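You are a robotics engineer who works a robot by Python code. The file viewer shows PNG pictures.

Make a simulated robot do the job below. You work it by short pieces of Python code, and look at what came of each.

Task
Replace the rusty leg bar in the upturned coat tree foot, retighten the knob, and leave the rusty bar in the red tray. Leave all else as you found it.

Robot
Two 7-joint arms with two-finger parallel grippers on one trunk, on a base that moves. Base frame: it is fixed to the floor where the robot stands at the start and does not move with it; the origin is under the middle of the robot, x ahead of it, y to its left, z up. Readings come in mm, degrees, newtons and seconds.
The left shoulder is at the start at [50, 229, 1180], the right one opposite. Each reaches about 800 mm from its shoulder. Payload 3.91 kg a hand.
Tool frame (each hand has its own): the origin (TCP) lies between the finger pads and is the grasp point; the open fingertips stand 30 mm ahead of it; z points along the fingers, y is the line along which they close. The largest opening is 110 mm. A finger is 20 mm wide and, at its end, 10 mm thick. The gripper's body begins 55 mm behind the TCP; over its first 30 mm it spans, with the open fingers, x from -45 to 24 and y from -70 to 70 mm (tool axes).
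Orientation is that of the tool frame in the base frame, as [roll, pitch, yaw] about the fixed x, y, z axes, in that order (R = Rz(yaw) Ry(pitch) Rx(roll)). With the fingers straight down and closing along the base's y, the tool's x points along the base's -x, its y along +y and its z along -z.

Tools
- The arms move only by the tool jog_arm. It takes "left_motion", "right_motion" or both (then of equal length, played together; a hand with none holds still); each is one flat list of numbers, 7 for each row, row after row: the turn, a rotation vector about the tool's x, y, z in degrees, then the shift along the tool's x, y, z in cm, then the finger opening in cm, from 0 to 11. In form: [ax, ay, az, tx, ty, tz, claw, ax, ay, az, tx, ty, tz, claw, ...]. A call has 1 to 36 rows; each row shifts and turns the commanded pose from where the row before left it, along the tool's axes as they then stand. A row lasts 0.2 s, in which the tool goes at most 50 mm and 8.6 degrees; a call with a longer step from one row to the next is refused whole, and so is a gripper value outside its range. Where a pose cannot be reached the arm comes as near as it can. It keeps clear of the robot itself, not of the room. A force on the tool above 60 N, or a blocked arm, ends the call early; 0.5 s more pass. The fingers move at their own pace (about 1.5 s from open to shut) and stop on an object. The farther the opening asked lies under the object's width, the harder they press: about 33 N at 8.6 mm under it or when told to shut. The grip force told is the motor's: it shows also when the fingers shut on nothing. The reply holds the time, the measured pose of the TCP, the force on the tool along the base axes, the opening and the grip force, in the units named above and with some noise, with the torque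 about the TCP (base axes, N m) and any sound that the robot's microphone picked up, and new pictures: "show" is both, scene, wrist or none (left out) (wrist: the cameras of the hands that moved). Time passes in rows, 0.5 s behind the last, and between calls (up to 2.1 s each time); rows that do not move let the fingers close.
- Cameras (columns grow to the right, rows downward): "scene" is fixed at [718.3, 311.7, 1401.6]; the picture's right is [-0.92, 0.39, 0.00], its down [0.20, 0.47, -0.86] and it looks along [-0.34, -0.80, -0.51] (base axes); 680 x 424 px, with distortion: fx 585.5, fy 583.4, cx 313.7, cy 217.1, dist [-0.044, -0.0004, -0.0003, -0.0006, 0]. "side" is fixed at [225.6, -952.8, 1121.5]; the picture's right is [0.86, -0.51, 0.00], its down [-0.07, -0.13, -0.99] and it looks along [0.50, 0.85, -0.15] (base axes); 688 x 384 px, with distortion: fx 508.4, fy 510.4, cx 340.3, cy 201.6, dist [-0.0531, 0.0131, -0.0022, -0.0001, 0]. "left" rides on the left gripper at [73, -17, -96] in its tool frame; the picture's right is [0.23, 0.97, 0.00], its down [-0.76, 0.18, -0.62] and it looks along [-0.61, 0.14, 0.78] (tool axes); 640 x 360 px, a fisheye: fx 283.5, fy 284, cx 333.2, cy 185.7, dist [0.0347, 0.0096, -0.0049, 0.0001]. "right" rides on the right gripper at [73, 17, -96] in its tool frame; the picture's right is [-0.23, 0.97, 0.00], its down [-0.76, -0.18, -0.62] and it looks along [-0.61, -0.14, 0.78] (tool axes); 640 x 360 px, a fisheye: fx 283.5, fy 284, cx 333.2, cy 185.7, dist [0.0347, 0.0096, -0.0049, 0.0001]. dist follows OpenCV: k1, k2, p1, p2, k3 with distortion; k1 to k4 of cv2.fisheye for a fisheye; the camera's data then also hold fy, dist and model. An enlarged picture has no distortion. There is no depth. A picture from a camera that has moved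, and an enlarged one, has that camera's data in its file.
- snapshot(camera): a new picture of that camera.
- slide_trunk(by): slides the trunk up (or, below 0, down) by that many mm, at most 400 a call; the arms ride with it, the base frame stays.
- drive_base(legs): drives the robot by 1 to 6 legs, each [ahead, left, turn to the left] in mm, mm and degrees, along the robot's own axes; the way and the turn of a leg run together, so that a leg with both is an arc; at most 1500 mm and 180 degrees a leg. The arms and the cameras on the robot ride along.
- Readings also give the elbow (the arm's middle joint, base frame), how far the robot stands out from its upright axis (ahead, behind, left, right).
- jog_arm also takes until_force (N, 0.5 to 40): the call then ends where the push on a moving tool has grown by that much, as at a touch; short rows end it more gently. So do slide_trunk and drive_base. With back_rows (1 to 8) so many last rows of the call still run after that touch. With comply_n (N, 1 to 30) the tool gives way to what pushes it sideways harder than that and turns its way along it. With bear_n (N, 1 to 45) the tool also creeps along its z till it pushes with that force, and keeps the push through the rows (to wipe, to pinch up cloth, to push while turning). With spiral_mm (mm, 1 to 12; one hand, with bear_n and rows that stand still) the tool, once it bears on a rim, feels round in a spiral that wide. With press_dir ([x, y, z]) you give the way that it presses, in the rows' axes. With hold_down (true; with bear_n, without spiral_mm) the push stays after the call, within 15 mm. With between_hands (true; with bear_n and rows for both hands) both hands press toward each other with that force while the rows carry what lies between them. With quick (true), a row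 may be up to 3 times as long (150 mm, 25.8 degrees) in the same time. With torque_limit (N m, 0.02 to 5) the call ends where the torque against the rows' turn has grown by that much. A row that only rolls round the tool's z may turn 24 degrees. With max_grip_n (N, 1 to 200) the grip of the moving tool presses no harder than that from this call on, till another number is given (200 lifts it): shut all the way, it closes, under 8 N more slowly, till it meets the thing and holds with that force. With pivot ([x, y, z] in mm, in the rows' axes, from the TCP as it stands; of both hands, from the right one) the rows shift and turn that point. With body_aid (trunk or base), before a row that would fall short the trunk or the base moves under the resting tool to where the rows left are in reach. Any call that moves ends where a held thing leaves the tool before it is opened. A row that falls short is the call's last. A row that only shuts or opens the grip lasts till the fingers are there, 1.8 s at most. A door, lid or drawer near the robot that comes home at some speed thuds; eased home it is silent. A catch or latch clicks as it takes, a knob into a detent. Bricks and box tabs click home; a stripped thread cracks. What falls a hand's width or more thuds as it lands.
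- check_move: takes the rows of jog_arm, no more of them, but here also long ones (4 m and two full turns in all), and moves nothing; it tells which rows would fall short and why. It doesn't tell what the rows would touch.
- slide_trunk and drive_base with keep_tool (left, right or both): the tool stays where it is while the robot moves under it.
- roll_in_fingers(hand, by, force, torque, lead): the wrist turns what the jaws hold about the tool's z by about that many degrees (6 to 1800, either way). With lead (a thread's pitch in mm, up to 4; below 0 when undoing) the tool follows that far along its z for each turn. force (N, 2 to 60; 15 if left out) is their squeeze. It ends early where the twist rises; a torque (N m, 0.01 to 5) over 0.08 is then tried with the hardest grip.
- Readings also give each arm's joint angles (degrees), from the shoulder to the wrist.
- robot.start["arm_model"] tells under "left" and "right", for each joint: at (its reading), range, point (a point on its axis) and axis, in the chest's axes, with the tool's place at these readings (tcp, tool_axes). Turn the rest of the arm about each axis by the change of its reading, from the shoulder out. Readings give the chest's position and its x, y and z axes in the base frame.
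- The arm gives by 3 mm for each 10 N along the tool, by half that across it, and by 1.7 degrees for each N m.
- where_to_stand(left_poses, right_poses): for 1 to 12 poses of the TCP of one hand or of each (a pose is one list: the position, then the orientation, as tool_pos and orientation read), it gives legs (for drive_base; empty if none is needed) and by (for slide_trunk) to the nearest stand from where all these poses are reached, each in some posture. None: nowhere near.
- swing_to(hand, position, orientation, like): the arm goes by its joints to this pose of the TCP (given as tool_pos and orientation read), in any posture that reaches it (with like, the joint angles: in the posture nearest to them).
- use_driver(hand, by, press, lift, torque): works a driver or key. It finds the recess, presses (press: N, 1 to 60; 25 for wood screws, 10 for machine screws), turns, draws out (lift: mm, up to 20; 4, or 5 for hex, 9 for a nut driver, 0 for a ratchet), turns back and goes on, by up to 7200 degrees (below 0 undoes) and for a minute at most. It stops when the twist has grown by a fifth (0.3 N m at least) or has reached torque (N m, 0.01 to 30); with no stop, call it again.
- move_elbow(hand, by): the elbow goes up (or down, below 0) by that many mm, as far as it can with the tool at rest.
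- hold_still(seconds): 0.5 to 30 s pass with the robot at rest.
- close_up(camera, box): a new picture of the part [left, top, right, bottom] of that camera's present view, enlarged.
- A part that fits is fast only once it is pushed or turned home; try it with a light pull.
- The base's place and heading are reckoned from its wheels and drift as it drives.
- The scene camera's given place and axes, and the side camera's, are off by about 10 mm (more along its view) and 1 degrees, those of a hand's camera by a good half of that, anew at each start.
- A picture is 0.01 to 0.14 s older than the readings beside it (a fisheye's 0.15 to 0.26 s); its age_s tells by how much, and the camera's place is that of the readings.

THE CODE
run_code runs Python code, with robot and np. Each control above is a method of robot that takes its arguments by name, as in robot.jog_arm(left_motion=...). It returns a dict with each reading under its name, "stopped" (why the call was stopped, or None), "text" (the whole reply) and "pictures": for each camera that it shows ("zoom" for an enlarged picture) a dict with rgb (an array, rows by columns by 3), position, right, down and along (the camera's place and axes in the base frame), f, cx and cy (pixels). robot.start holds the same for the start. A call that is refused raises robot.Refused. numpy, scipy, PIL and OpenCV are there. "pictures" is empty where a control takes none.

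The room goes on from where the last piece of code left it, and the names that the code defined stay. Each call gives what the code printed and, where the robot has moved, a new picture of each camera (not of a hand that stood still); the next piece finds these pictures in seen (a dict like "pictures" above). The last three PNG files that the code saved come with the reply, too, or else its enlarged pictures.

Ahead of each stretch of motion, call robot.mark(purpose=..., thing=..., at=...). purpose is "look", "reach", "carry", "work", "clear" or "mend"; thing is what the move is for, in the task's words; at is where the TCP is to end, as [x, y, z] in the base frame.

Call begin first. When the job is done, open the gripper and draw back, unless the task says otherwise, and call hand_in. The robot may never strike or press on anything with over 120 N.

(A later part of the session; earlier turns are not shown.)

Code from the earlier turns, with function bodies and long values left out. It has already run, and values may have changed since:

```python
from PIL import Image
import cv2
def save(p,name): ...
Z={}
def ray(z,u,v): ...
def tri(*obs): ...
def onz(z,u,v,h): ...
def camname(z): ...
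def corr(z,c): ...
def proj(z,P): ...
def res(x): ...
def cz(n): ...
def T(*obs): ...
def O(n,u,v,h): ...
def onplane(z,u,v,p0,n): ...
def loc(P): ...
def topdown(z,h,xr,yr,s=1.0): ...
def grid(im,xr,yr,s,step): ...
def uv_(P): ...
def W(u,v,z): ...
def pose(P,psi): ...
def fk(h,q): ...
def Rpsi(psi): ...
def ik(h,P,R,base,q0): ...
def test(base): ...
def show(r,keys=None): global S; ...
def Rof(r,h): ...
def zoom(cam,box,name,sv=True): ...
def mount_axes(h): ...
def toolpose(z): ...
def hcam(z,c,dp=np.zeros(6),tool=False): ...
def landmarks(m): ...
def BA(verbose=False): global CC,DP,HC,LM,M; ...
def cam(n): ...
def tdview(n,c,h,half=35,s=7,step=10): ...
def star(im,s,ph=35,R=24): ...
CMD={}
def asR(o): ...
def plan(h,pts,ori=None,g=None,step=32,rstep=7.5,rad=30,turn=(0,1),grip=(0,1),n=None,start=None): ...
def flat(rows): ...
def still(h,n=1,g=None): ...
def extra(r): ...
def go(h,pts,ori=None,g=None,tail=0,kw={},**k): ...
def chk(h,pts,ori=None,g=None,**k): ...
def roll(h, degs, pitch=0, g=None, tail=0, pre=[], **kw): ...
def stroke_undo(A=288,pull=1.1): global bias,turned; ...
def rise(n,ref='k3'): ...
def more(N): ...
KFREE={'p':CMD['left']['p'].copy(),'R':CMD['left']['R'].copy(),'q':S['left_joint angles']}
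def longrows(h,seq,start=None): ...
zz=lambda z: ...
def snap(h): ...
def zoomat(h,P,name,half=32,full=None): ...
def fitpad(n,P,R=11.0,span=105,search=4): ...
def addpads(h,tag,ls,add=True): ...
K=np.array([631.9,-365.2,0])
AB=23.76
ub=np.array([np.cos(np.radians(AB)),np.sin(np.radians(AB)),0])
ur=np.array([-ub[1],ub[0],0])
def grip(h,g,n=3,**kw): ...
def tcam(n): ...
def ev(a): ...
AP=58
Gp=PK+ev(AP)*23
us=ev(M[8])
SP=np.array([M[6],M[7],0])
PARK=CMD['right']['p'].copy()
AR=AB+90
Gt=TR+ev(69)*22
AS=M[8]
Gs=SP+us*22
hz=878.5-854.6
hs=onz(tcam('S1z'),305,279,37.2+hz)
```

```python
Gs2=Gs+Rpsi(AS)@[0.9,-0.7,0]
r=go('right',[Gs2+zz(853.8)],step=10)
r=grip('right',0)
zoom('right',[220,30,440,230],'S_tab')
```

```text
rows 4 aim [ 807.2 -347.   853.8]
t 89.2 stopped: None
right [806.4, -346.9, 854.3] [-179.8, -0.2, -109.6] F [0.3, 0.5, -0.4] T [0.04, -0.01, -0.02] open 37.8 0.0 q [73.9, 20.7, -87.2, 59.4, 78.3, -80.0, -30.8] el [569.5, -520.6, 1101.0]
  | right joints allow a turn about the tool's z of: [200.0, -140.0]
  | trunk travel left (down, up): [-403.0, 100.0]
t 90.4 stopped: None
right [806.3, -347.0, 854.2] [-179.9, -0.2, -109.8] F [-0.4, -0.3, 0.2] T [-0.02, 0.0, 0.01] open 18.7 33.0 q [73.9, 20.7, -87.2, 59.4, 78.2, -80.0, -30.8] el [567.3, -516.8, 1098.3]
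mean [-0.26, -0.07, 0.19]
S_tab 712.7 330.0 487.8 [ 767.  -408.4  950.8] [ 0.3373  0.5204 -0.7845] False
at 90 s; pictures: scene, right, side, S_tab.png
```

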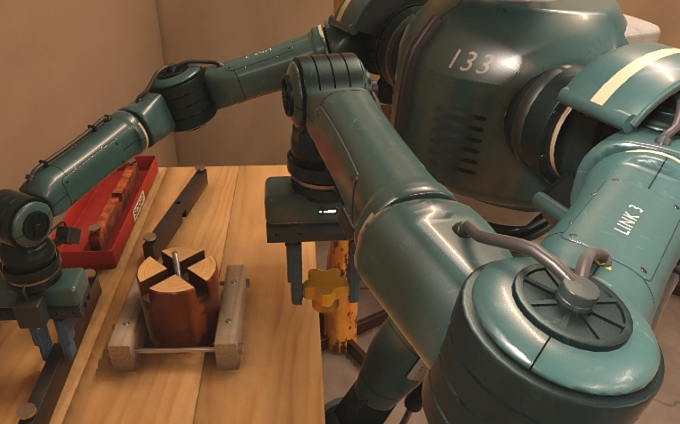

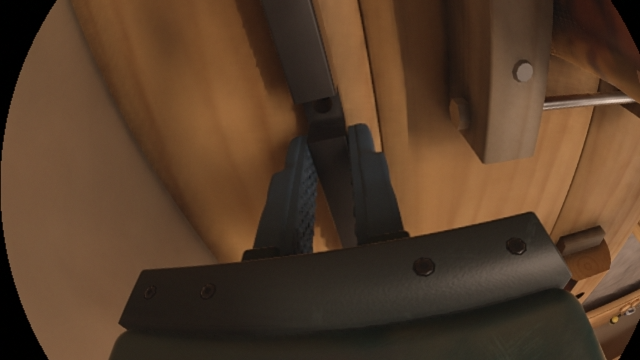

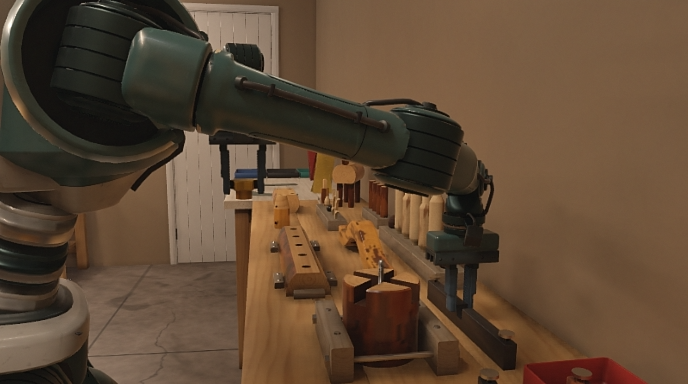

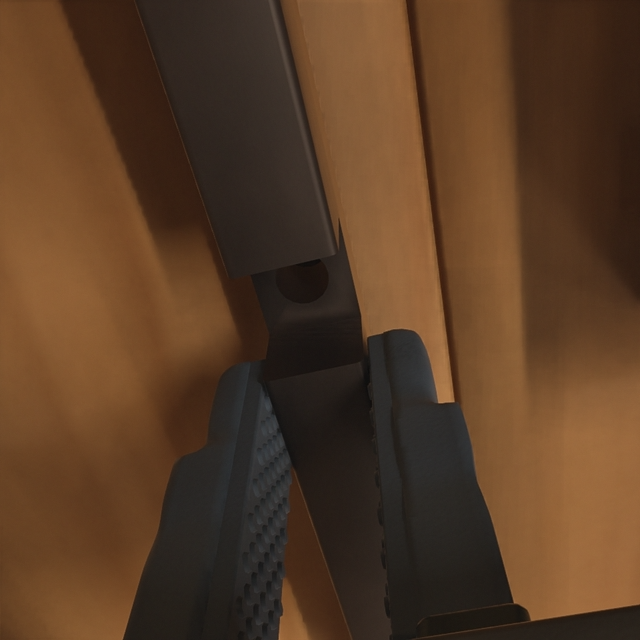

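```python
print(onz(tcam('S_tab'),302,278,37.2),onz(tcam('S_tab'),284,267,18.7))
Gn=K+ur*21.5+zz(941)
robot.mark(purpose='carry',thing='new leg bar into the foot',at=[float(x) for x in Gn])
r=go('right',[Gs2+zz(1022),Gn+zz(81),Gn+zz(60)],AR,step=30,rad=[55,18],turn=(0.3,0.9),tail=2)
zoom('right',[220,30,440,230],'N_up',False)
zoom('side',[330,215,440,300],'d_Nup',False)
zoom('scene',[120,215,235,290],'s_Nup',False)
def edges(im):
    g=cv2.GaussianBlur(np.sqrt(im.astype(np.float32)),(0,0),1.2); e=np.sqrt((cv2.Sobel(g,-1,1,0)**2+cv2.Sobel(g,-1,0,1)**2).sum(-1)); return np.clip(e*45,0,255).astype(np.uint8)
def overlay(a,b): ea,eb=edges(Z[a]['rgb']),edges(Z[b]['rgb']); return np.stack([ea,eb,eb],-1)
Image.fromarray(np.hstack([Z['N_up']['rgb'],overlay('R_up','N_up')])).save('o1.png')
Image.fromarray(np.hstack([Z['d_Nup']['rgb'],overlay('d_Rup','d_Nup')])).save('o2.png')
Image.fromarray(np.hstack([Z['s_Nup']['rgb'],overlay('s_Rup','s_Nup')])).save('o3.png')
```

```text
[21.3 -0.1 37.2] [31.   0.  18.7]
rows 17 aim [ 623.2 -345.5 1001. ]
t 93.9 stopped: None
right [624.6, -345.6, 1001.7] [-180.0, 0.0, -66.1] F [-0.1, -0.1, -3.8] T [0.07, 0.03, -0.01] open 18.6 33.0 q [84.2, 43.4, -81.0, 117.1, 88.6, -96.3, -40.4] el [519.3, -625.8, 1158.4]
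  | left_mean force: [-0.06, -0.07, -0.83]
  | right_mean force: [-0.01, 0.04, -4.32]
  | right joints allow a turn about the tool's z of: [210.0, -130.0]
  | trunk travel left (down, up): [-403.0, 100.0]
N_up 712.7 330.0 487.8 [ 637.8 -418.4 1097.2] [-0.1186  0.6136 -0.7807] False
d_Nup 2280.0 142.5 -60.1 [ 225.6 -952.8 1121.5] [ 0.5024  0.852  -0.147 ] False
s_Nup 3274.2 1104.5 11.9 [ 718.3  311.7 1401.6] [-0.3356 -0.7951 -0.5051] False
at 94 s; pictures: scene, right, side, o1.png, o2.png, o3.png
```

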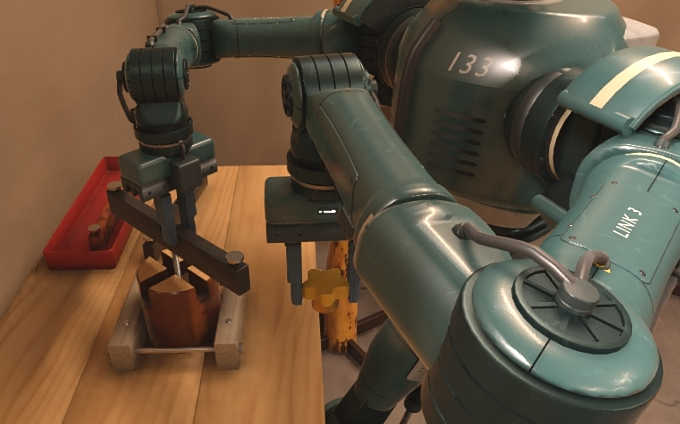

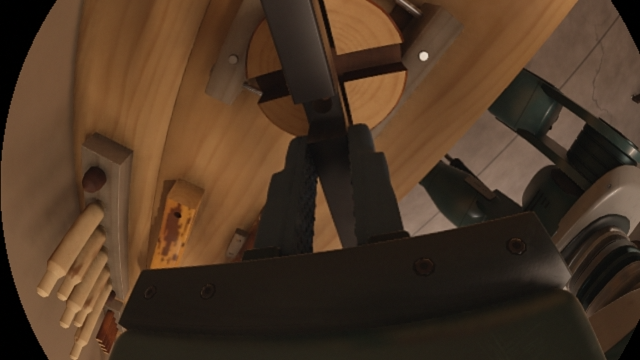

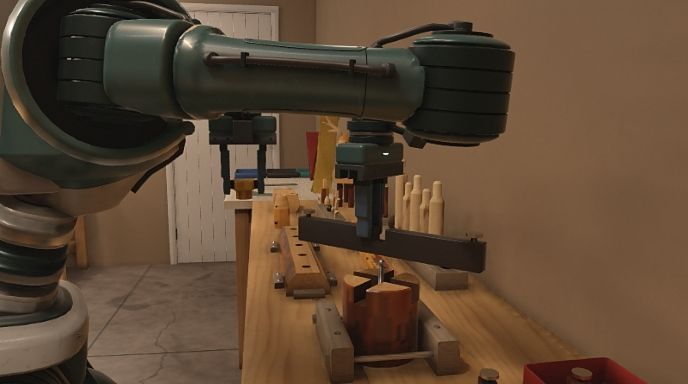

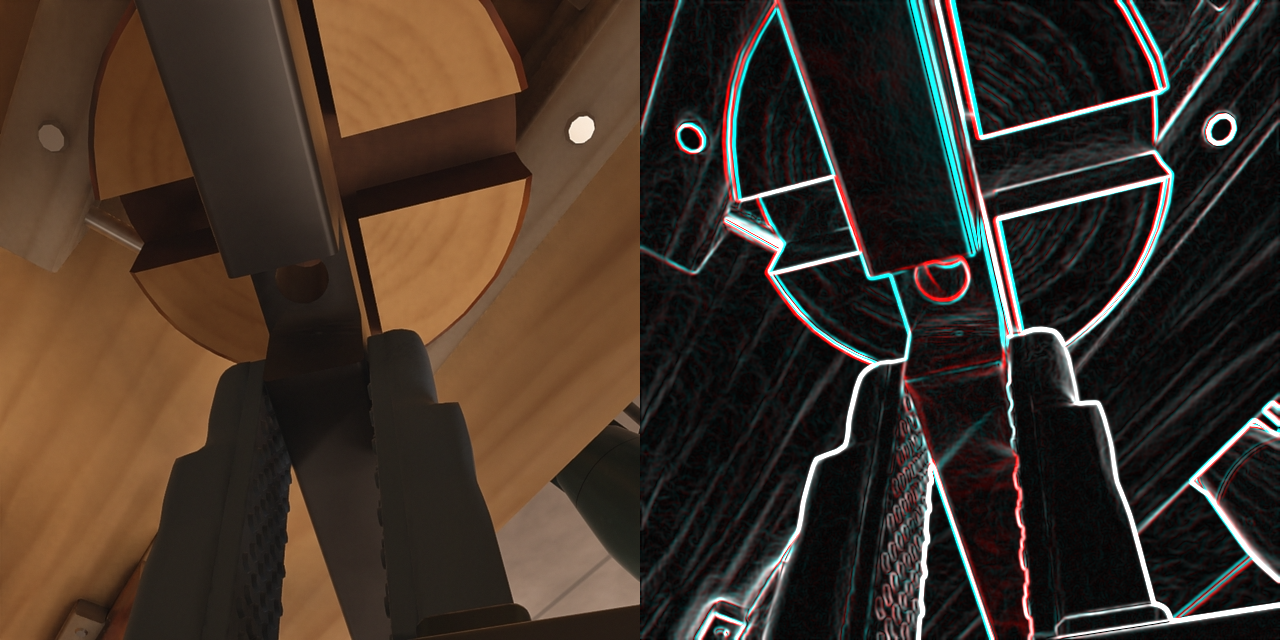

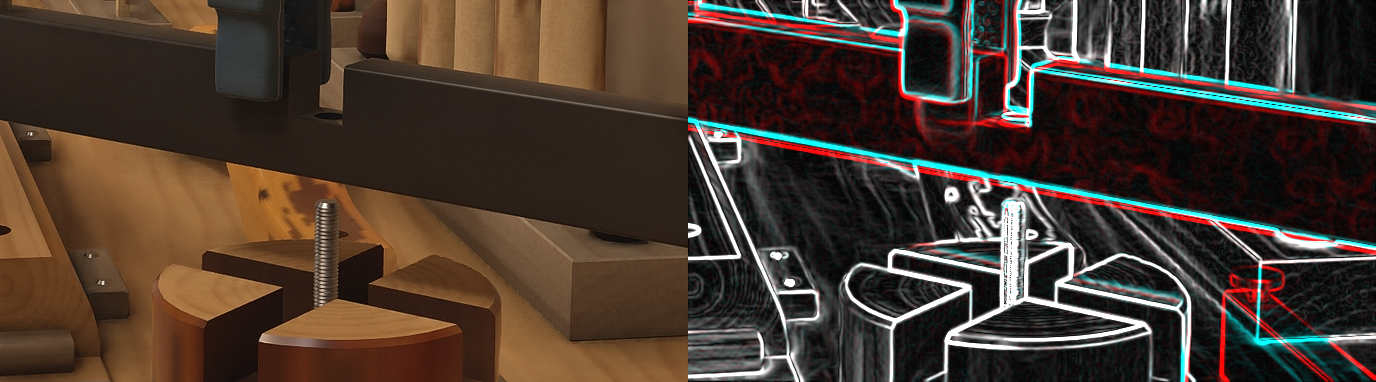

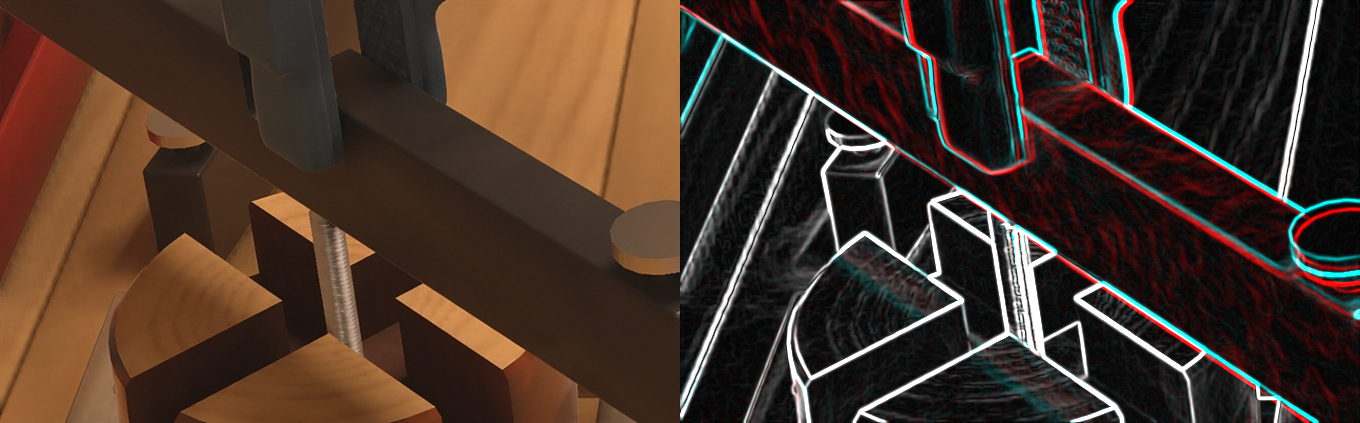

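```python
print([onz(tcam('N_up'),*p,93.3).tolist() for p in[(343,137),(360,218)]],[onz(tcam('R_up'),*p,92.8).tolist() for p in[(339,137),(356,219)]])
Gn=Gn-ub*0.8
r=go('right',[Gn+zz(55),Gn+zz(42)],step=3,rad=2,tail=2,kw=dict(until_force=6))
zoom('side',[330,215,440,300],'d7')
zoom('right',[220,30,440,230],'N2')
```

```text
[[31.5, 11.2, 93.3], [11.6, 11.2, 93.3]] [[31.9, 10.3, 92.8], [11.7, 10.2, 92.8]]
rows 11 aim [ 622.5 -345.8  983. ]
t 96.3 stopped: None
right [624.2, -345.5, 983.4] [-180.0, 0.0, -66.1] F [0.4, -0.6, -4.4] T [0.1, 0.07, -0.01] open 18.6 32.7 q [82.2, 43.6, -82.2, 117.3, 86.2, -94.7, -40.6] el [517.5, -626.1, 1153.5]
  | left_mean force: [-0.03, 0.1, -0.9]
  | right_mean force: [-0.45, -0.41, -3.67]
  | right joints allow a turn about the tool's z of: [210.0, -130.0]
  | trunk travel left (down, up): [-403.0, 100.0]
d7 2280.0 142.5 -60.1 [ 225.6 -952.8 1121.5] [ 0.5024  0.852  -0.147 ] False
N2 712.7 330.0 487.8 [ 637.3 -417.8 1078.9] [-0.1172  0.614  -0.7805] False
at 96 s; pictures: scene, right, side, d7.png, N2.png
```

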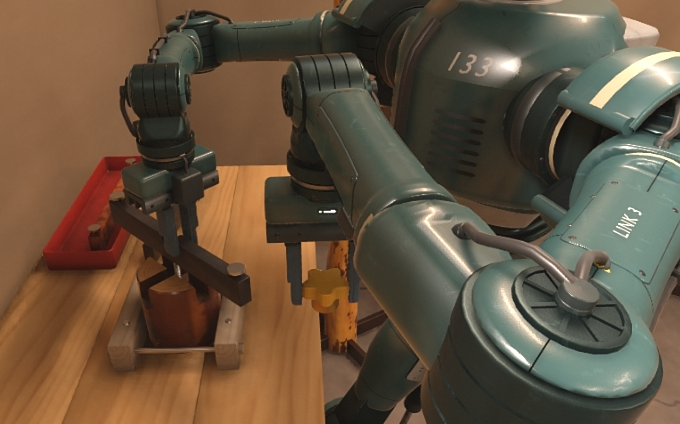

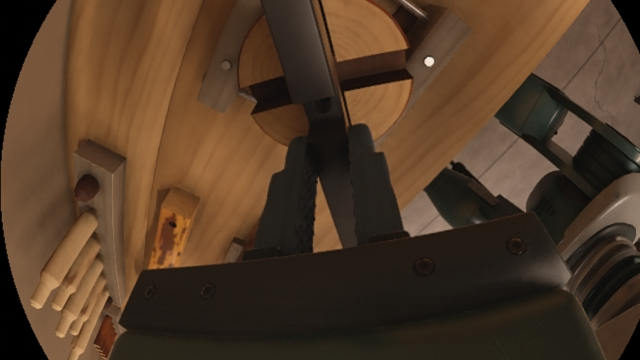

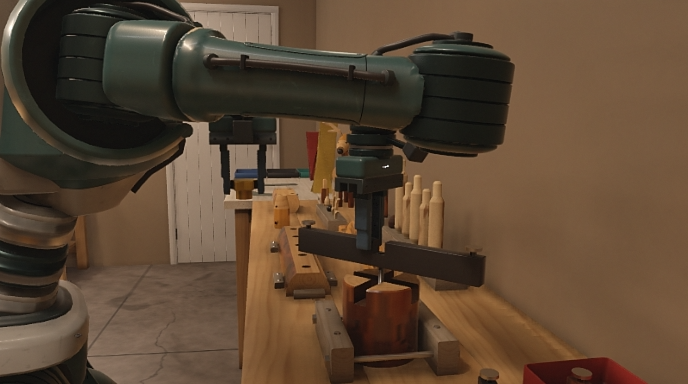

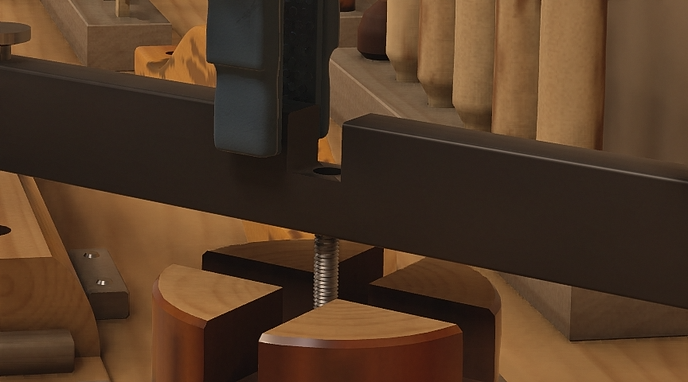

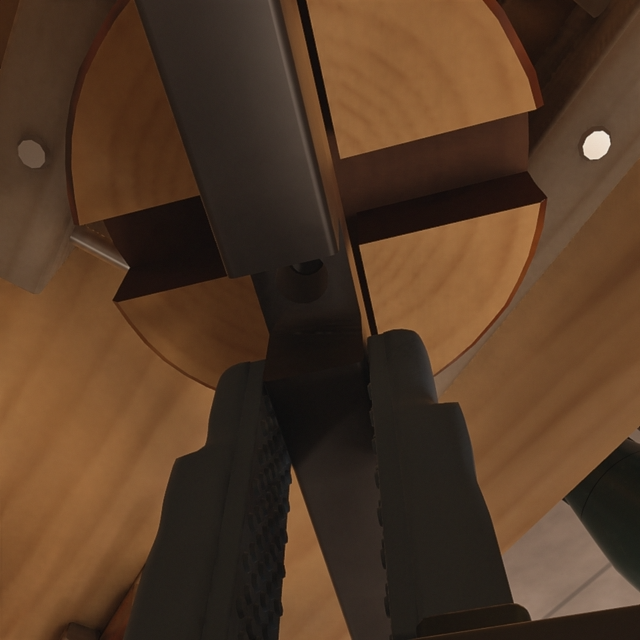

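```python
print([onz(tcam('N2'),*p,75).tolist() for p in[(340,159),(360,246),(309,0)]])
r=go('right',[Gn+zz(-1.5)],step=4,tail=2,kw=dict(until_force=12))
zoom('side',[280,220,530,384],'d8')
zoom('right',[220,30,440,230],'N_seat',False)
Image.fromarray(np.hstack([Z['N_seat']['rgb'],overlay('R_seat','N_seat')])).save('o1.png')
```

```text
[[31.3, 10.2, 75.0], [11.0, 10.5, 75.0], [61.5, 10.9, 75.0]]
rows 16 aim [ 622.5 -345.8  939.5]
t 99.7 stopped: None
right [623.8, -344.6, 940.2] [-180.0, -0.1, -66.1] F [-0.6, 0.7, -3.6] T [0.02, 0.04, 0.01] open 18.6 32.9 q [77.7, 43.5, -85.9, 116.4, 80.1, -90.1, -41.1] el [517.0, -623.5, 1136.2]
  | left_mean force: [-0.31, 0.34, -0.65]
  | right_mean force: [-0.3, 0.44, -2.69]
  | right joints allow a turn about the tool's z of: [220.0, -130.0]
  | trunk travel left (down, up): [-403.0, 100.0]
d8 1167.8 192.4 -42.4 [ 225.6 -952.8 1121.5] [ 0.5024  0.852  -0.147 ] False
N_seat 712.7 330.0 487.8 [ 636.8 -420.5 1036.2] [-0.1176  0.6111 -0.7827] False
at 100 s; pictures: scene, right, side, d8.png, o1.png
```

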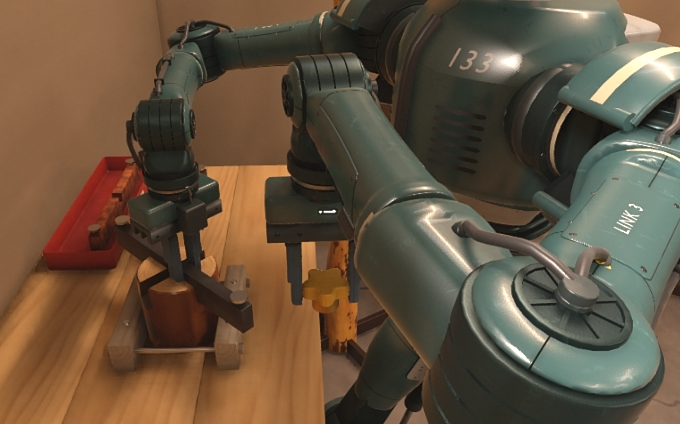

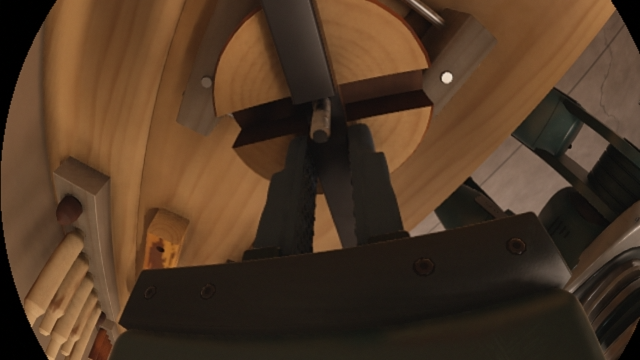

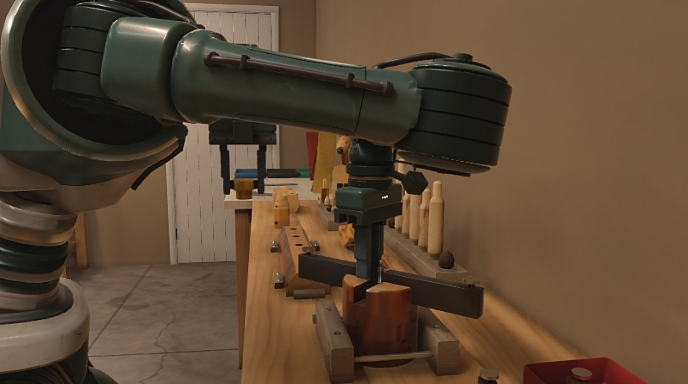

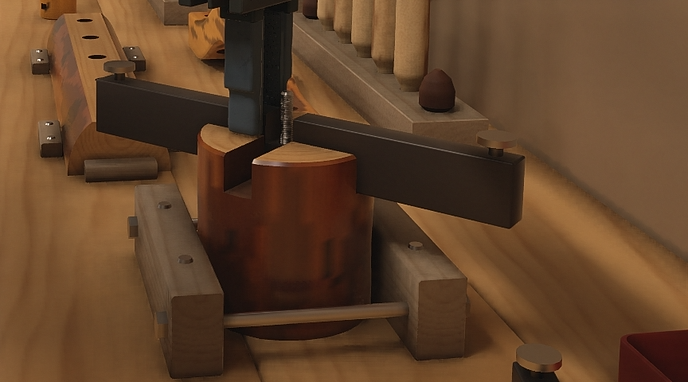

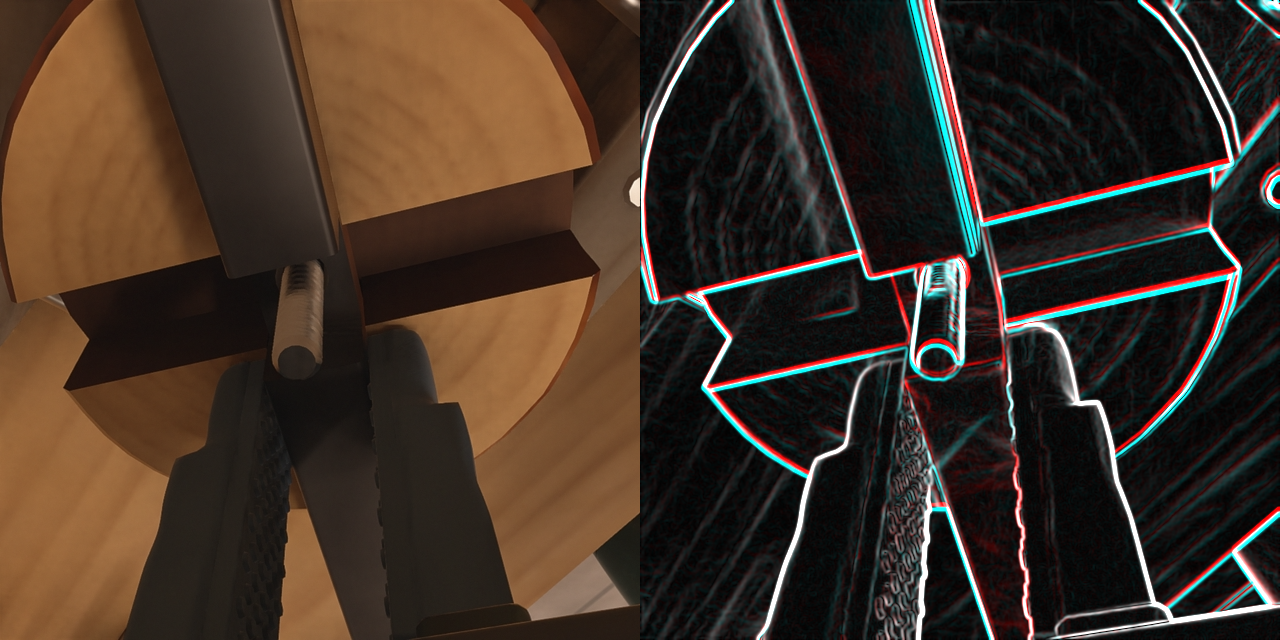

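```python
print('slot',[onz(tcam('N_seat'),*p,32).tolist() for p in[(342,224),(367,326)]],'notch',[onz(tcam('N_seat'),*p,18).tolist() for p in[(284,267),(340,366)]],'stud',onz(tcam('N_seat'),296.5,362,3.5))
rows=[[0,0,0,0,0,0.1,0],[0]*7,[0]*7]
r=robot.jog_arm(right_motion=flat(rows)); CMD['right']['p']=CMD['right']['p']-zz(1); show(r,['right']); extra(r)
robot.mark(purpose='clear',thing='new leg bar',at=[float(x) for x in Gn+zz(60)])
r=grip('right',38,1)
zoom('right',[220,30,440,230],'N_rel')
robot.mark(purpose='reach',thing='black leg bar',at=[float(x) for x in PARK])
r=go('right',[Gn+zz(62),Gp+zz(1000),PARK],AP,38,step=36,rad=[30,70],turn=(0.12,0.85),tail=2)
zoom('right',[220,30,440,230],'B_park2',False)
Image.fromarray(np.hstack([Z['B_park2']['rgb'],overlay('B_park','B_park2')])).save('o1.png')
zoom('scene',[120,215,235,290],'s9')
```

```text
slot [[31.3, 10.1, 32.0], [11.0, 10.4, 32.0]] notch [[31.3, 0.1, 18.0], [11.3, 5.0, 18.0]] stud [21.5  0.2  3.5]
t 100.4 stopped: None
right [623.9, -344.6, 940.0] [179.9, -0.2, -66.1] F [0.4, -0.4, -1.3] T [-0.03, -0.02, -0.05] open 18.6 33.0 q [77.7, 43.5, -86.0, 116.4, 79.9, -90.1, -41.0] el [516.9, -629.1, 1133.7]
  | left_mean force: [-0.29, 0.2, -0.94]
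  | right_mean force: [-0.45, 0.2, -0.52]
  | right joints allow a turn about the tool's z of: [220.0, -130.0]
  | trunk travel left (down, up): [-403.0, 100.0]
t 101.2 stopped: None
right [622.4, -346.3, 940.2] [180.0, -0.1, -66.1] F [1.0, 1.1, 2.3] T [0.04, 0.07, -0.02] open 37.3 0.1 q [77.6, 43.6, -86.0, 116.5, 79.9, -90.0, -41.0] el [514.2, -624.4, 1137.4]
mean [0.31, 0.27, 1.22]
N_rel 712.7 330.0 487.8 [ 635.8 -419.  1035.3] [-0.115   0.6113 -0.783 ] False
rows 19 aim [ 587.2 -661.3  853.6]
t 105.1 stopped: None
right [587.2, -661.6, 854.7] [179.9, 0.0, -121.9] F [-0.8, 0.5, 0.2] T [0.0, -0.03, -0.02] open 37.8 0.1 q [61.0, 85.6, -85.3, 103.4, 81.8, -67.0, -38.5] el [317.7, -734.9, 1162.2]
  | left_mean force: [-0.12, 0.38, -0.89]
  | right_mean force: [0.16, 0.22, -0.62]
  | right joints allow a turn about the tool's z of: [210.0, -130.0]
  | trunk travel left (down, up): [-403.0, 100.0]
B_park2 712.7 330.0 487.8 [ 535.  -714.7  950. ] [ 0.442   0.4402 -0.7815] False
s9 3274.2 1104.5 11.9 [ 718.3  311.7 1401.6] [-0.3356 -0.7951 -0.5051] False
at 105 s; pictures: scene, right, side, N_rel.png, o1.png, s9.png
```

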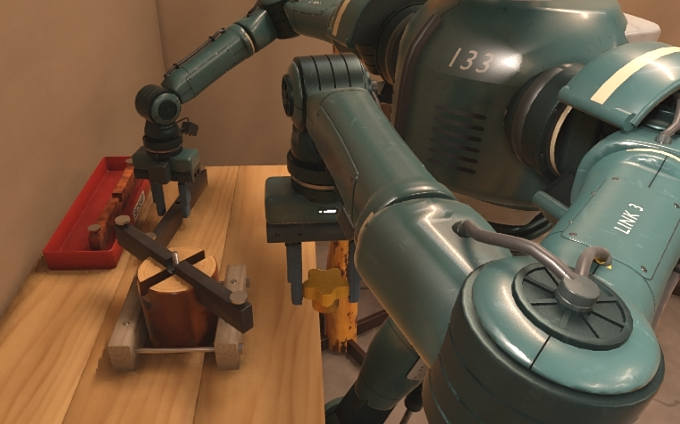

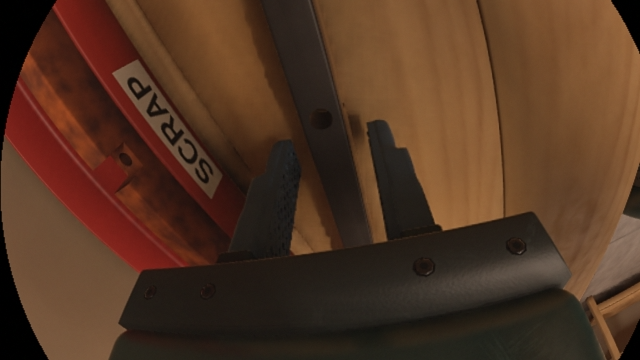

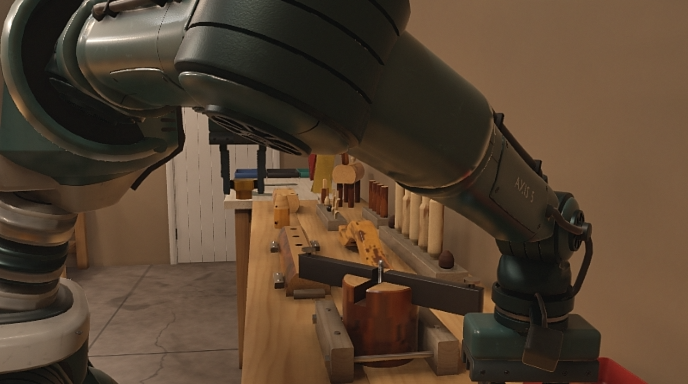

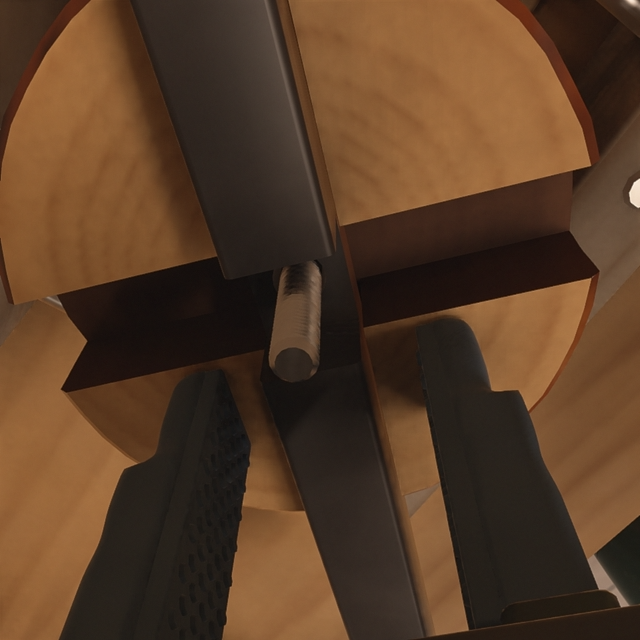

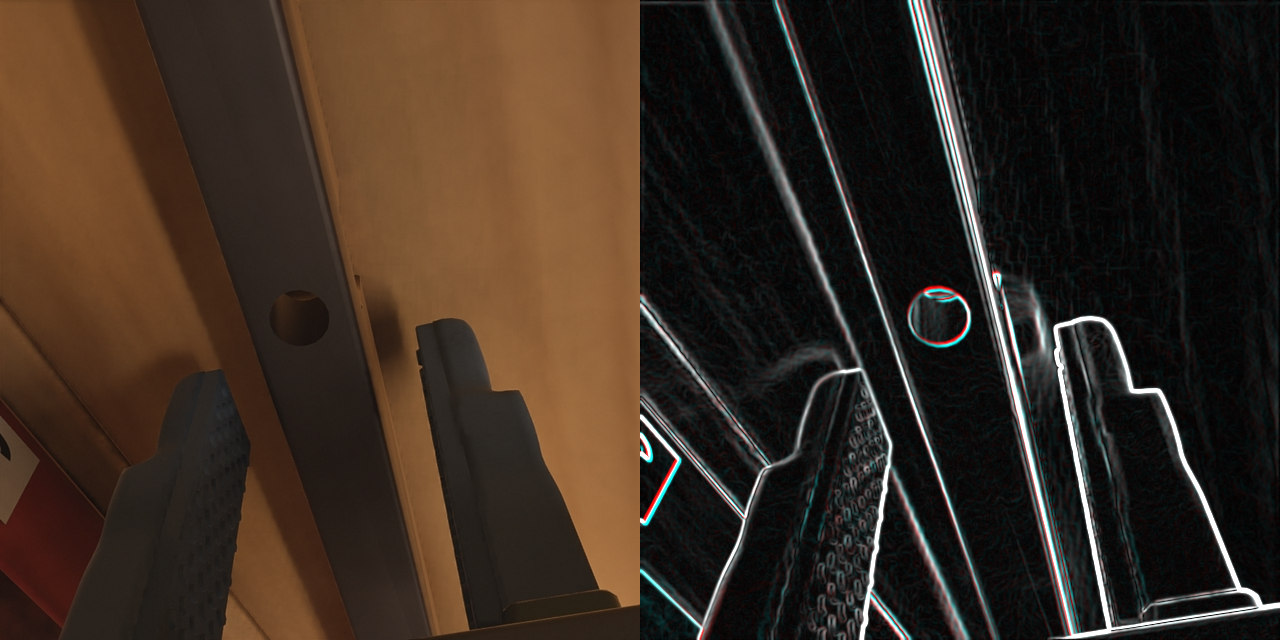

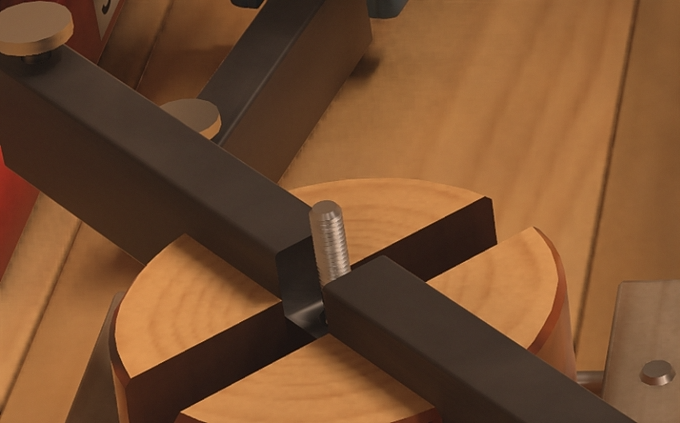

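```python
r=grip('right',0,2)
zoom('right',[220,30,440,230],'B_tab2',False)
print(onz(tcam('B_up'),296,313.5,18.7),onz(tcam('B_park2'),300,318.5,18.3))
Gb2=K+ub*22.3+zz(941)
robot.mark(purpose='carry',thing='black leg bar back into the foot',at=[float(x) for x in Gb2])
r=go('right',[Gp+zz(1020),Gb2+zz(85),Gb2+zz(45)],AB,step=34,rad=[55,22],turn=(0.22,0.88),tail=2)
zoom('right',[220,30,440,230],'B_up2',False)
zoom('side',[280,205,530,345],'d62',False)
Image.fromarray(np.hstack([Z['B_up2']['rgb'],overlay('B_up','B_up2')])).save('o1.png')
Image.fromarray(np.hstack([Z['d62']['rgb'],overlay('d6','d62')])).save('o2.png')
zoom('scene',[120,215,235,290],'s10')
```

```text
t 106.1 stopped: None
right [587.0, -661.5, 854.8] [179.9, 0.0, -121.9] F [-0.5, -1.1, 0.0] T [0.02, 0.01, 0.01] open 18.8 33.0 q [61.0, 85.6, -85.3, 103.4, 81.8, -67.0, -38.4] el [317.7, -734.9, 1162.2]
mean [-0.14, 0.2, 0.09]
B_tab2 712.7 330.0 487.8 [ 534.9 -714.6  950.1] [ 0.4419  0.4401 -0.7816] False
[22.6 -0.2 18.7] [21.7  0.3 18.3]
rows 19 aim [ 652.3 -356.2  986. ]
t 110.0 stopped: None
right [654.0, -357.5, 985.7] [179.9, 0.1, -156.3] F [-0.6, 0.0, -4.2] T [0.04, -0.07, -0.02] open 18.7 32.9 q [76.9, 42.5, -75.6, 110.9, 83.0, -98.4, 43.1] el [517.9, -625.3, 1131.6]
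  | left_mean force: [-0.3, -0.14, -0.48]
  | right_mean force: [0.3, 0.01, -4.09]
  | right joints allow a turn about the tool's z of: [130.0, -210.0]
  | trunk travel left (down, up): [-403.0, 100.0]
B_up2 712.7 330.0 487.8 [ 580.7 -371.1 1081.4] [ 0.6116  0.1161 -0.7825] False
d62 1373.0 166.3 -9.2 [ 225.6 -952.8 1121.5] [ 0.5024  0.852  -0.147 ] False
s10 3274.2 1104.5 11.9 [ 718.3  311.7 1401.6] [-0.3356 -0.7951 -0.5051] False
at 110 s; pictures: scene, right, side, o1.png, o2.png, s10.png
```

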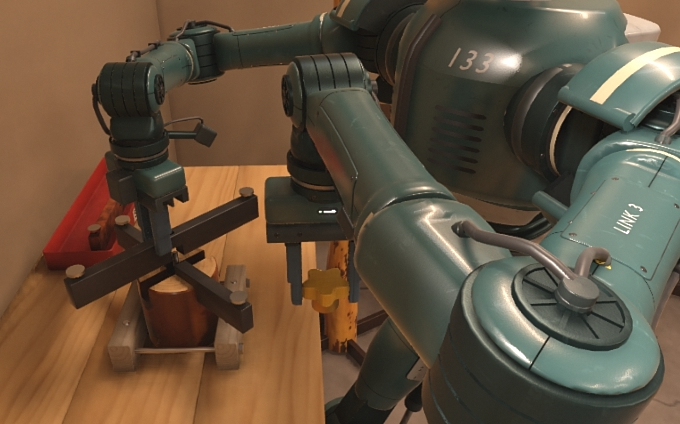

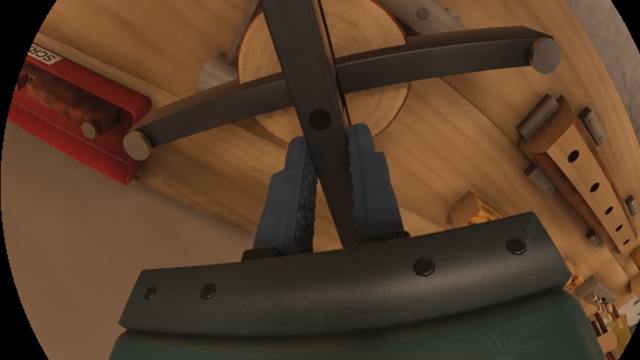

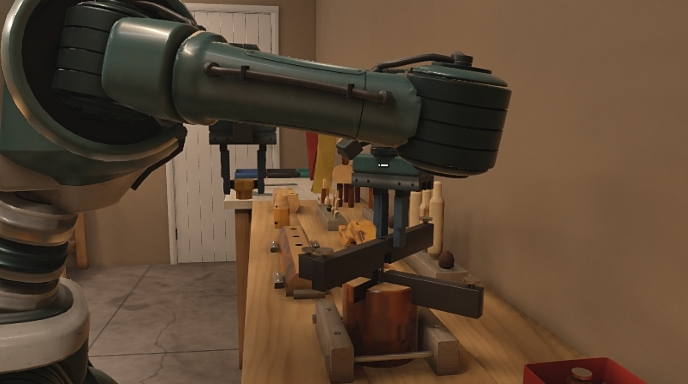

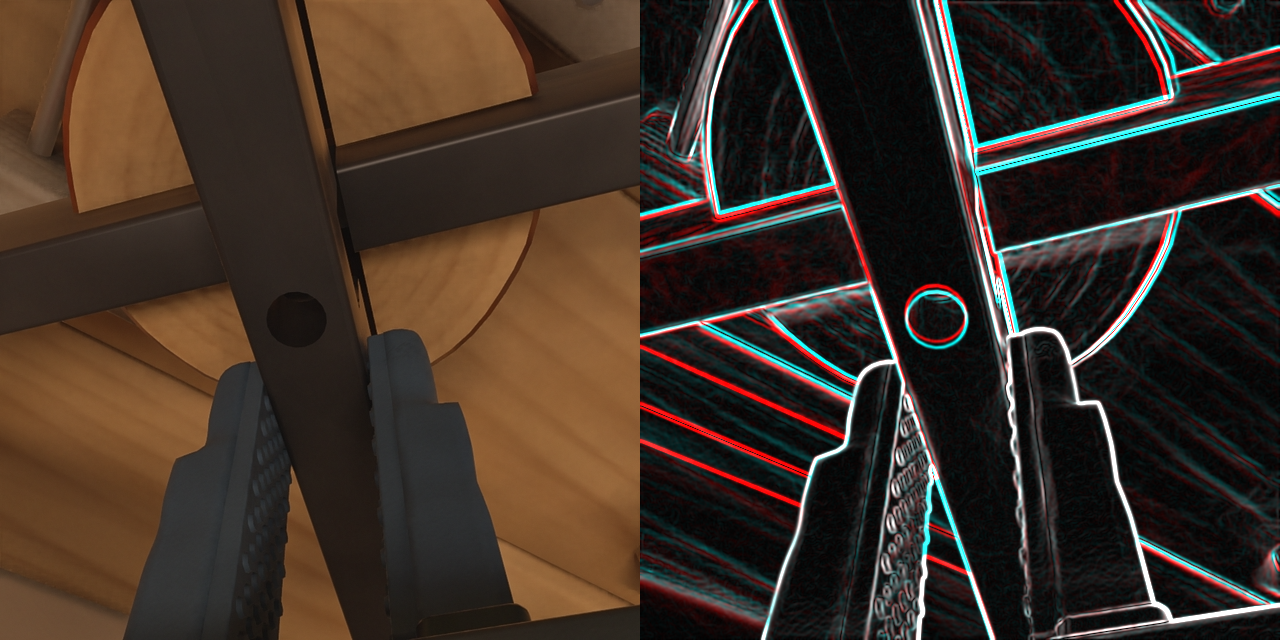

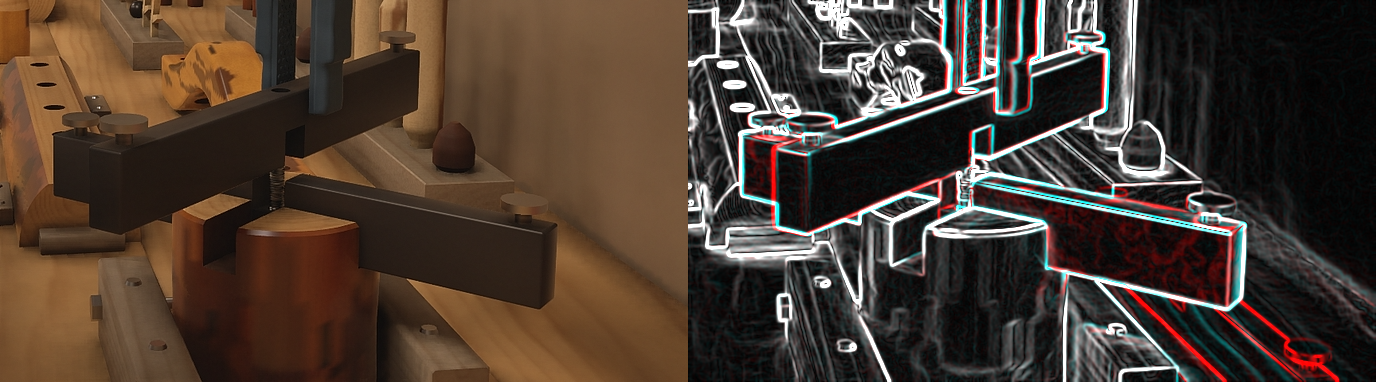

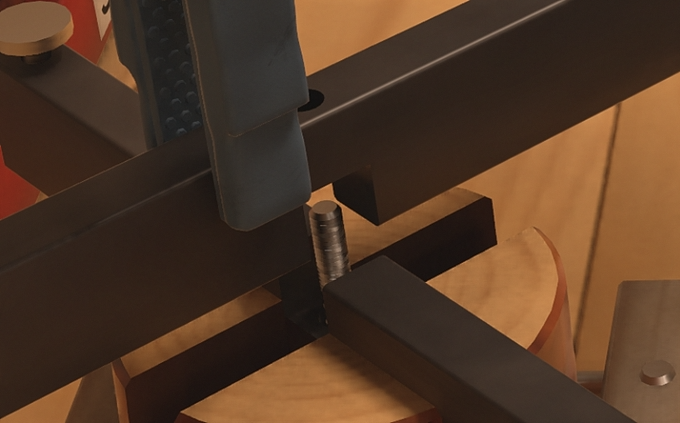

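```python
def corners(n,pts):
    g=cv2.cvtColor(Z[n]['rgb'],cv2.COLOR_RGB2GRAY); p=np.array(pts,np.float32).reshape(-1,1,2)
    return cv2.cornerSubPix(g,p,(5,5),(-1,-1),(3,30,0.01)).reshape(-1,2)
for n,pts,h in[('B_seat',[(16,294),(590,155)],33),('B_up',[(76,217),(526,100)],77.7),('B_up2',[(78,212),(531,96)],77.2)]:
    c=corners(n,pts); a,b=[onz(tcam(n),*p,h) for p in c]; print(n,c.round(1).tolist(),a,b,(a+b)/2,np.linalg.norm(a-b).round(2))
print('hole',onz(tcam('B_up'),296,313.5,18.7),onz(tcam('B_up2'),296.5,319.5,18.3))
```

```text
B_seat [[16.700000762939453, 294.6000061035156], [590.4000244140625, 154.3000030517578]] [ 32.5 -53.1  33. ] [32.5 53.3 33. ] [32.5  0.1 33. ] 106.4
B_up [[77.4000015258789, 217.89999389648438], [526.0999755859375, 100.5999984741211]] [ 32.5 -54.   77.7] [32.8 52.1 77.7] [32.65 -0.95 77.7 ] 106.1
B_up2 [[78.69999694824219, 212.8000030517578], [531.5999755859375, 95.30000305175781]] [ 33.6 -53.   77.2] [33.6 53.2 77.2] [33.6  0.1 77.2] 106.2
hole [22.6 -0.2 18.7] [21.7 -0.3 18.3]
at 110 s; pictures: none, as the robot has not moved
```

```python
Gb2=Gb2-ub*2.0+ur*0.1
r=go('right',[Gb2+zz(41.5),Gb2+zz(-1.5)],step=3.5,rad=1.5,tail=2,kw=dict(until_force=9))
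zoom('side',[280,220,530,384],'d9')
zoom('right',[220,30,440,230],'B_seat2',False)
Image.fromarray(np.hstack([Z['B_seat2']['rgb'],overlay('B_seat','B_seat2')])).save('o1.png')
```

```text
rows 18 aim [ 650.4 -356.9  939.5]
t 113.8 stopped: None
right [650.7, -356.6, 940.3] [-180.0, 0.1, -156.3] F [2.1, -0.4, -2.3] T [0.07, -0.19, -0.02] open 18.7 33.3 q [72.1, 42.7, -78.2, 110.6, 77.6, -94.0, 42.5] el [514.4, -623.1, 1114.0]
  | left_mean force: [-0.23, -0.02, -1.17]
  | right_mean force: [2.58, 0.44, -2.98]
  | right joints allow a turn about the tool's z of: [130.0, -210.0]
  | trunk travel left (down, up): [-403.0, 100.0]
d9 1167.8 192.4 -42.4 [ 225.6 -952.8 1121.5] [ 0.5024  0.852  -0.147 ] False
B_seat2 712.7 330.0 487.8 [ 577.6 -370.1 1036.2] [ 0.6114  0.1152 -0.783 ] False
at 114 s; pictures: scene, right, side, d9.png, o1.png
```

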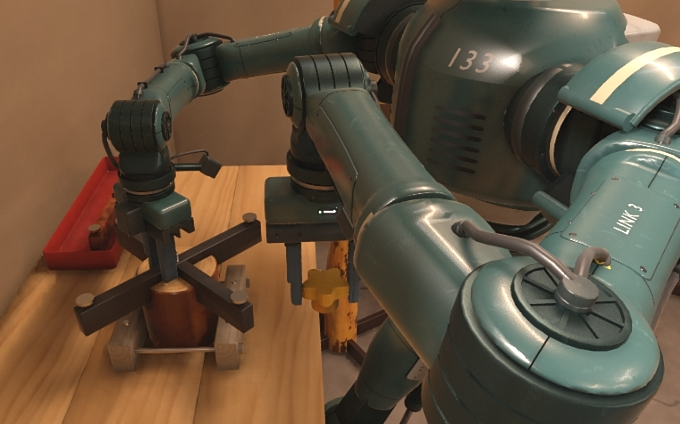

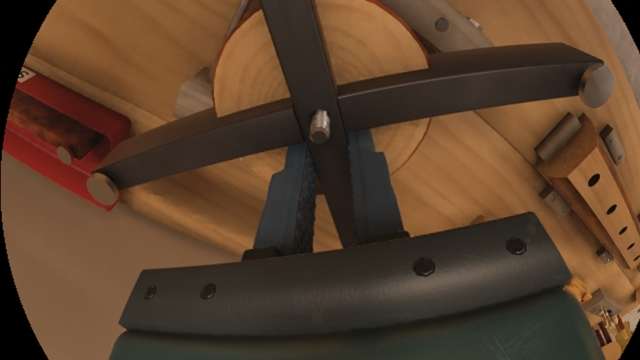

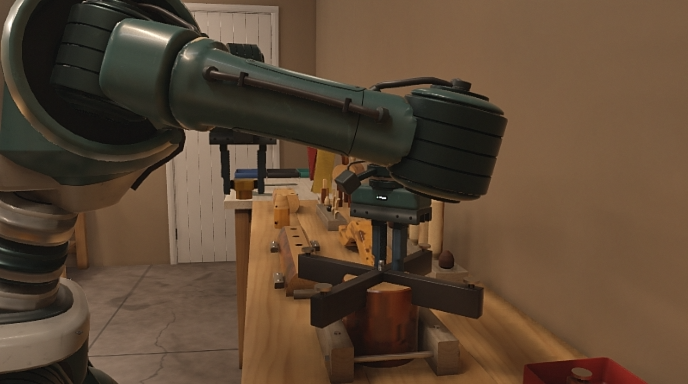

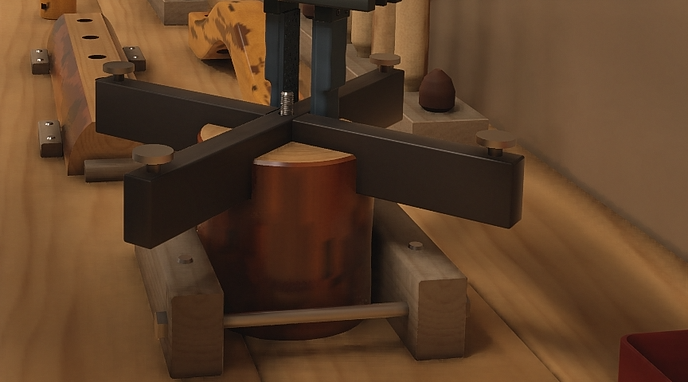

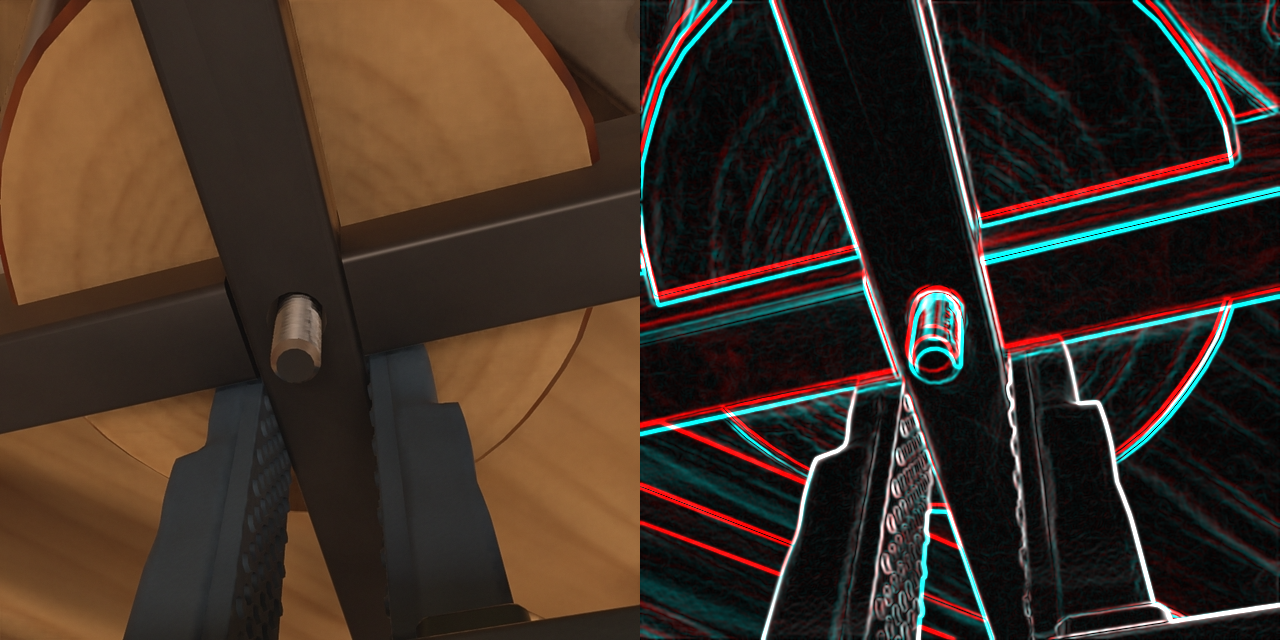

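```python
rows=[[0,0,0,-0.04,0,0.08,0],[0]*7]
r=robot.jog_arm(right_motion=flat(rows)); CMD['right']['p']=CMD['right']['p']+ub*0.4-zz(0.8); show(r,['right'])
RR=np.array([605,-620,1075.])
robot.mark(purpose='clear',thing='black leg bar',at=[float(x) for x in RR])
r=grip('right',38,1)
rr,er=plan('right',[CMD['right']['p']+zz(75),RR],AB,38,step=36,rad=40)
KP=KFREE['p'].copy()
rl,el=plan('left',[KP+zz(55),KP+zz(19.5)],None,0,step=34,rad=30)
rl=still('left',5)+rl; n=max(len(rl),len(rr)); rr+= [[0]*6+[3.8]]*(n-len(rr)); rl+=[[0]*7]*(n-len(rl))
print(robot.check_move(left_motion=flat(rl),right_motion=flat(rr))['text'],n)
robot.mark(purpose='carry',thing='knob back onto its stud',at=[float(x) for x in KP])
r=robot.jog_arm(left_motion=flat(rl),right_motion=flat(rr)); CMD['left']=el; CMD['right']=er; show(r); extra(r)
zoom('side',[345,215,425,280],'kup2',False)
zoom('scene',[120,215,235,290],'s_stud2',False)
Image.fromarray(np.hstack([Z['kup2']['rgb'],overlay('kup','kup2')])).save('o1.png')
Image.fromarray(np.hstack([Z['s_stud2']['rgb'],overlay('s_stud0','s_stud2')])).save('o2.png')
```

```text
t 114.3 stopped: None
right [650.7, -356.6, 940.3] [-180.0, 0.1, -156.3] F [0.0, 0.0, 1.0] T [0.02, -0.21, -0.02] open 18.7 33.0 q [72.1, 42.7, -78.2, 110.5, 77.6, -94.0, 42.4] el [514.4, -623.1, 1114.0]
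t 115.1 stopped: None
right [650.8, -356.5, 940.3] [-180.0, 0.1, -156.3] F [-0.3, -0.6, 2.7] T [-0.04, 0.0, 0.02] open 37.5 0.1 q [72.1, 42.7, -78.2, 110.5, 77.6, -94.0, 42.4] el [514.4, -623.1, 1114.0]
mean [-0.08, -0.8, 1.57]
every row is in reach 17
t 118.9 stopped: None
left [630.4, -366.4, 988.3] [-179.9, 0.0, 70.4] F [0.2, -0.6, -1.1] T [0.01, 0.0, -0.01] open 46.6 32.8 q [89.2, -15.5, -90.1, 67.7, -90.8, 90.0, 153.4] el [573.6, -72.4, 1180.8]
right [604.7, -620.0, 1076.3] [-180.0, 0.1, -156.3] F [-0.5, 0.2, -0.2] T [-0.01, -0.01, 0.02] open 37.5 0.1 q [79.5, 82.9, -63.2, 109.5, 94.4, -105.8, 3.3] el [339.7, -732.3, 1180.4]
  | left joints allow a turn about the tool's z of: [320.0, -20.0]
  | right joints allow a turn about the tool's z of: [160.0, -170.0]
  | trunk travel left (down, up): [-403.0, 100.0]
kup2 2988.5 80.5 -78.8 [ 225.6 -952.8 1121.5] [ 0.5024  0.852  -0.147 ] False
s_stud2 3274.2 1104.5 11.9 [ 718.3  311.7 1401.6] [-0.3356 -0.7951 -0.5051] False
at 119 s; pictures: scene, right, left, side, o1.png, o2.png
```

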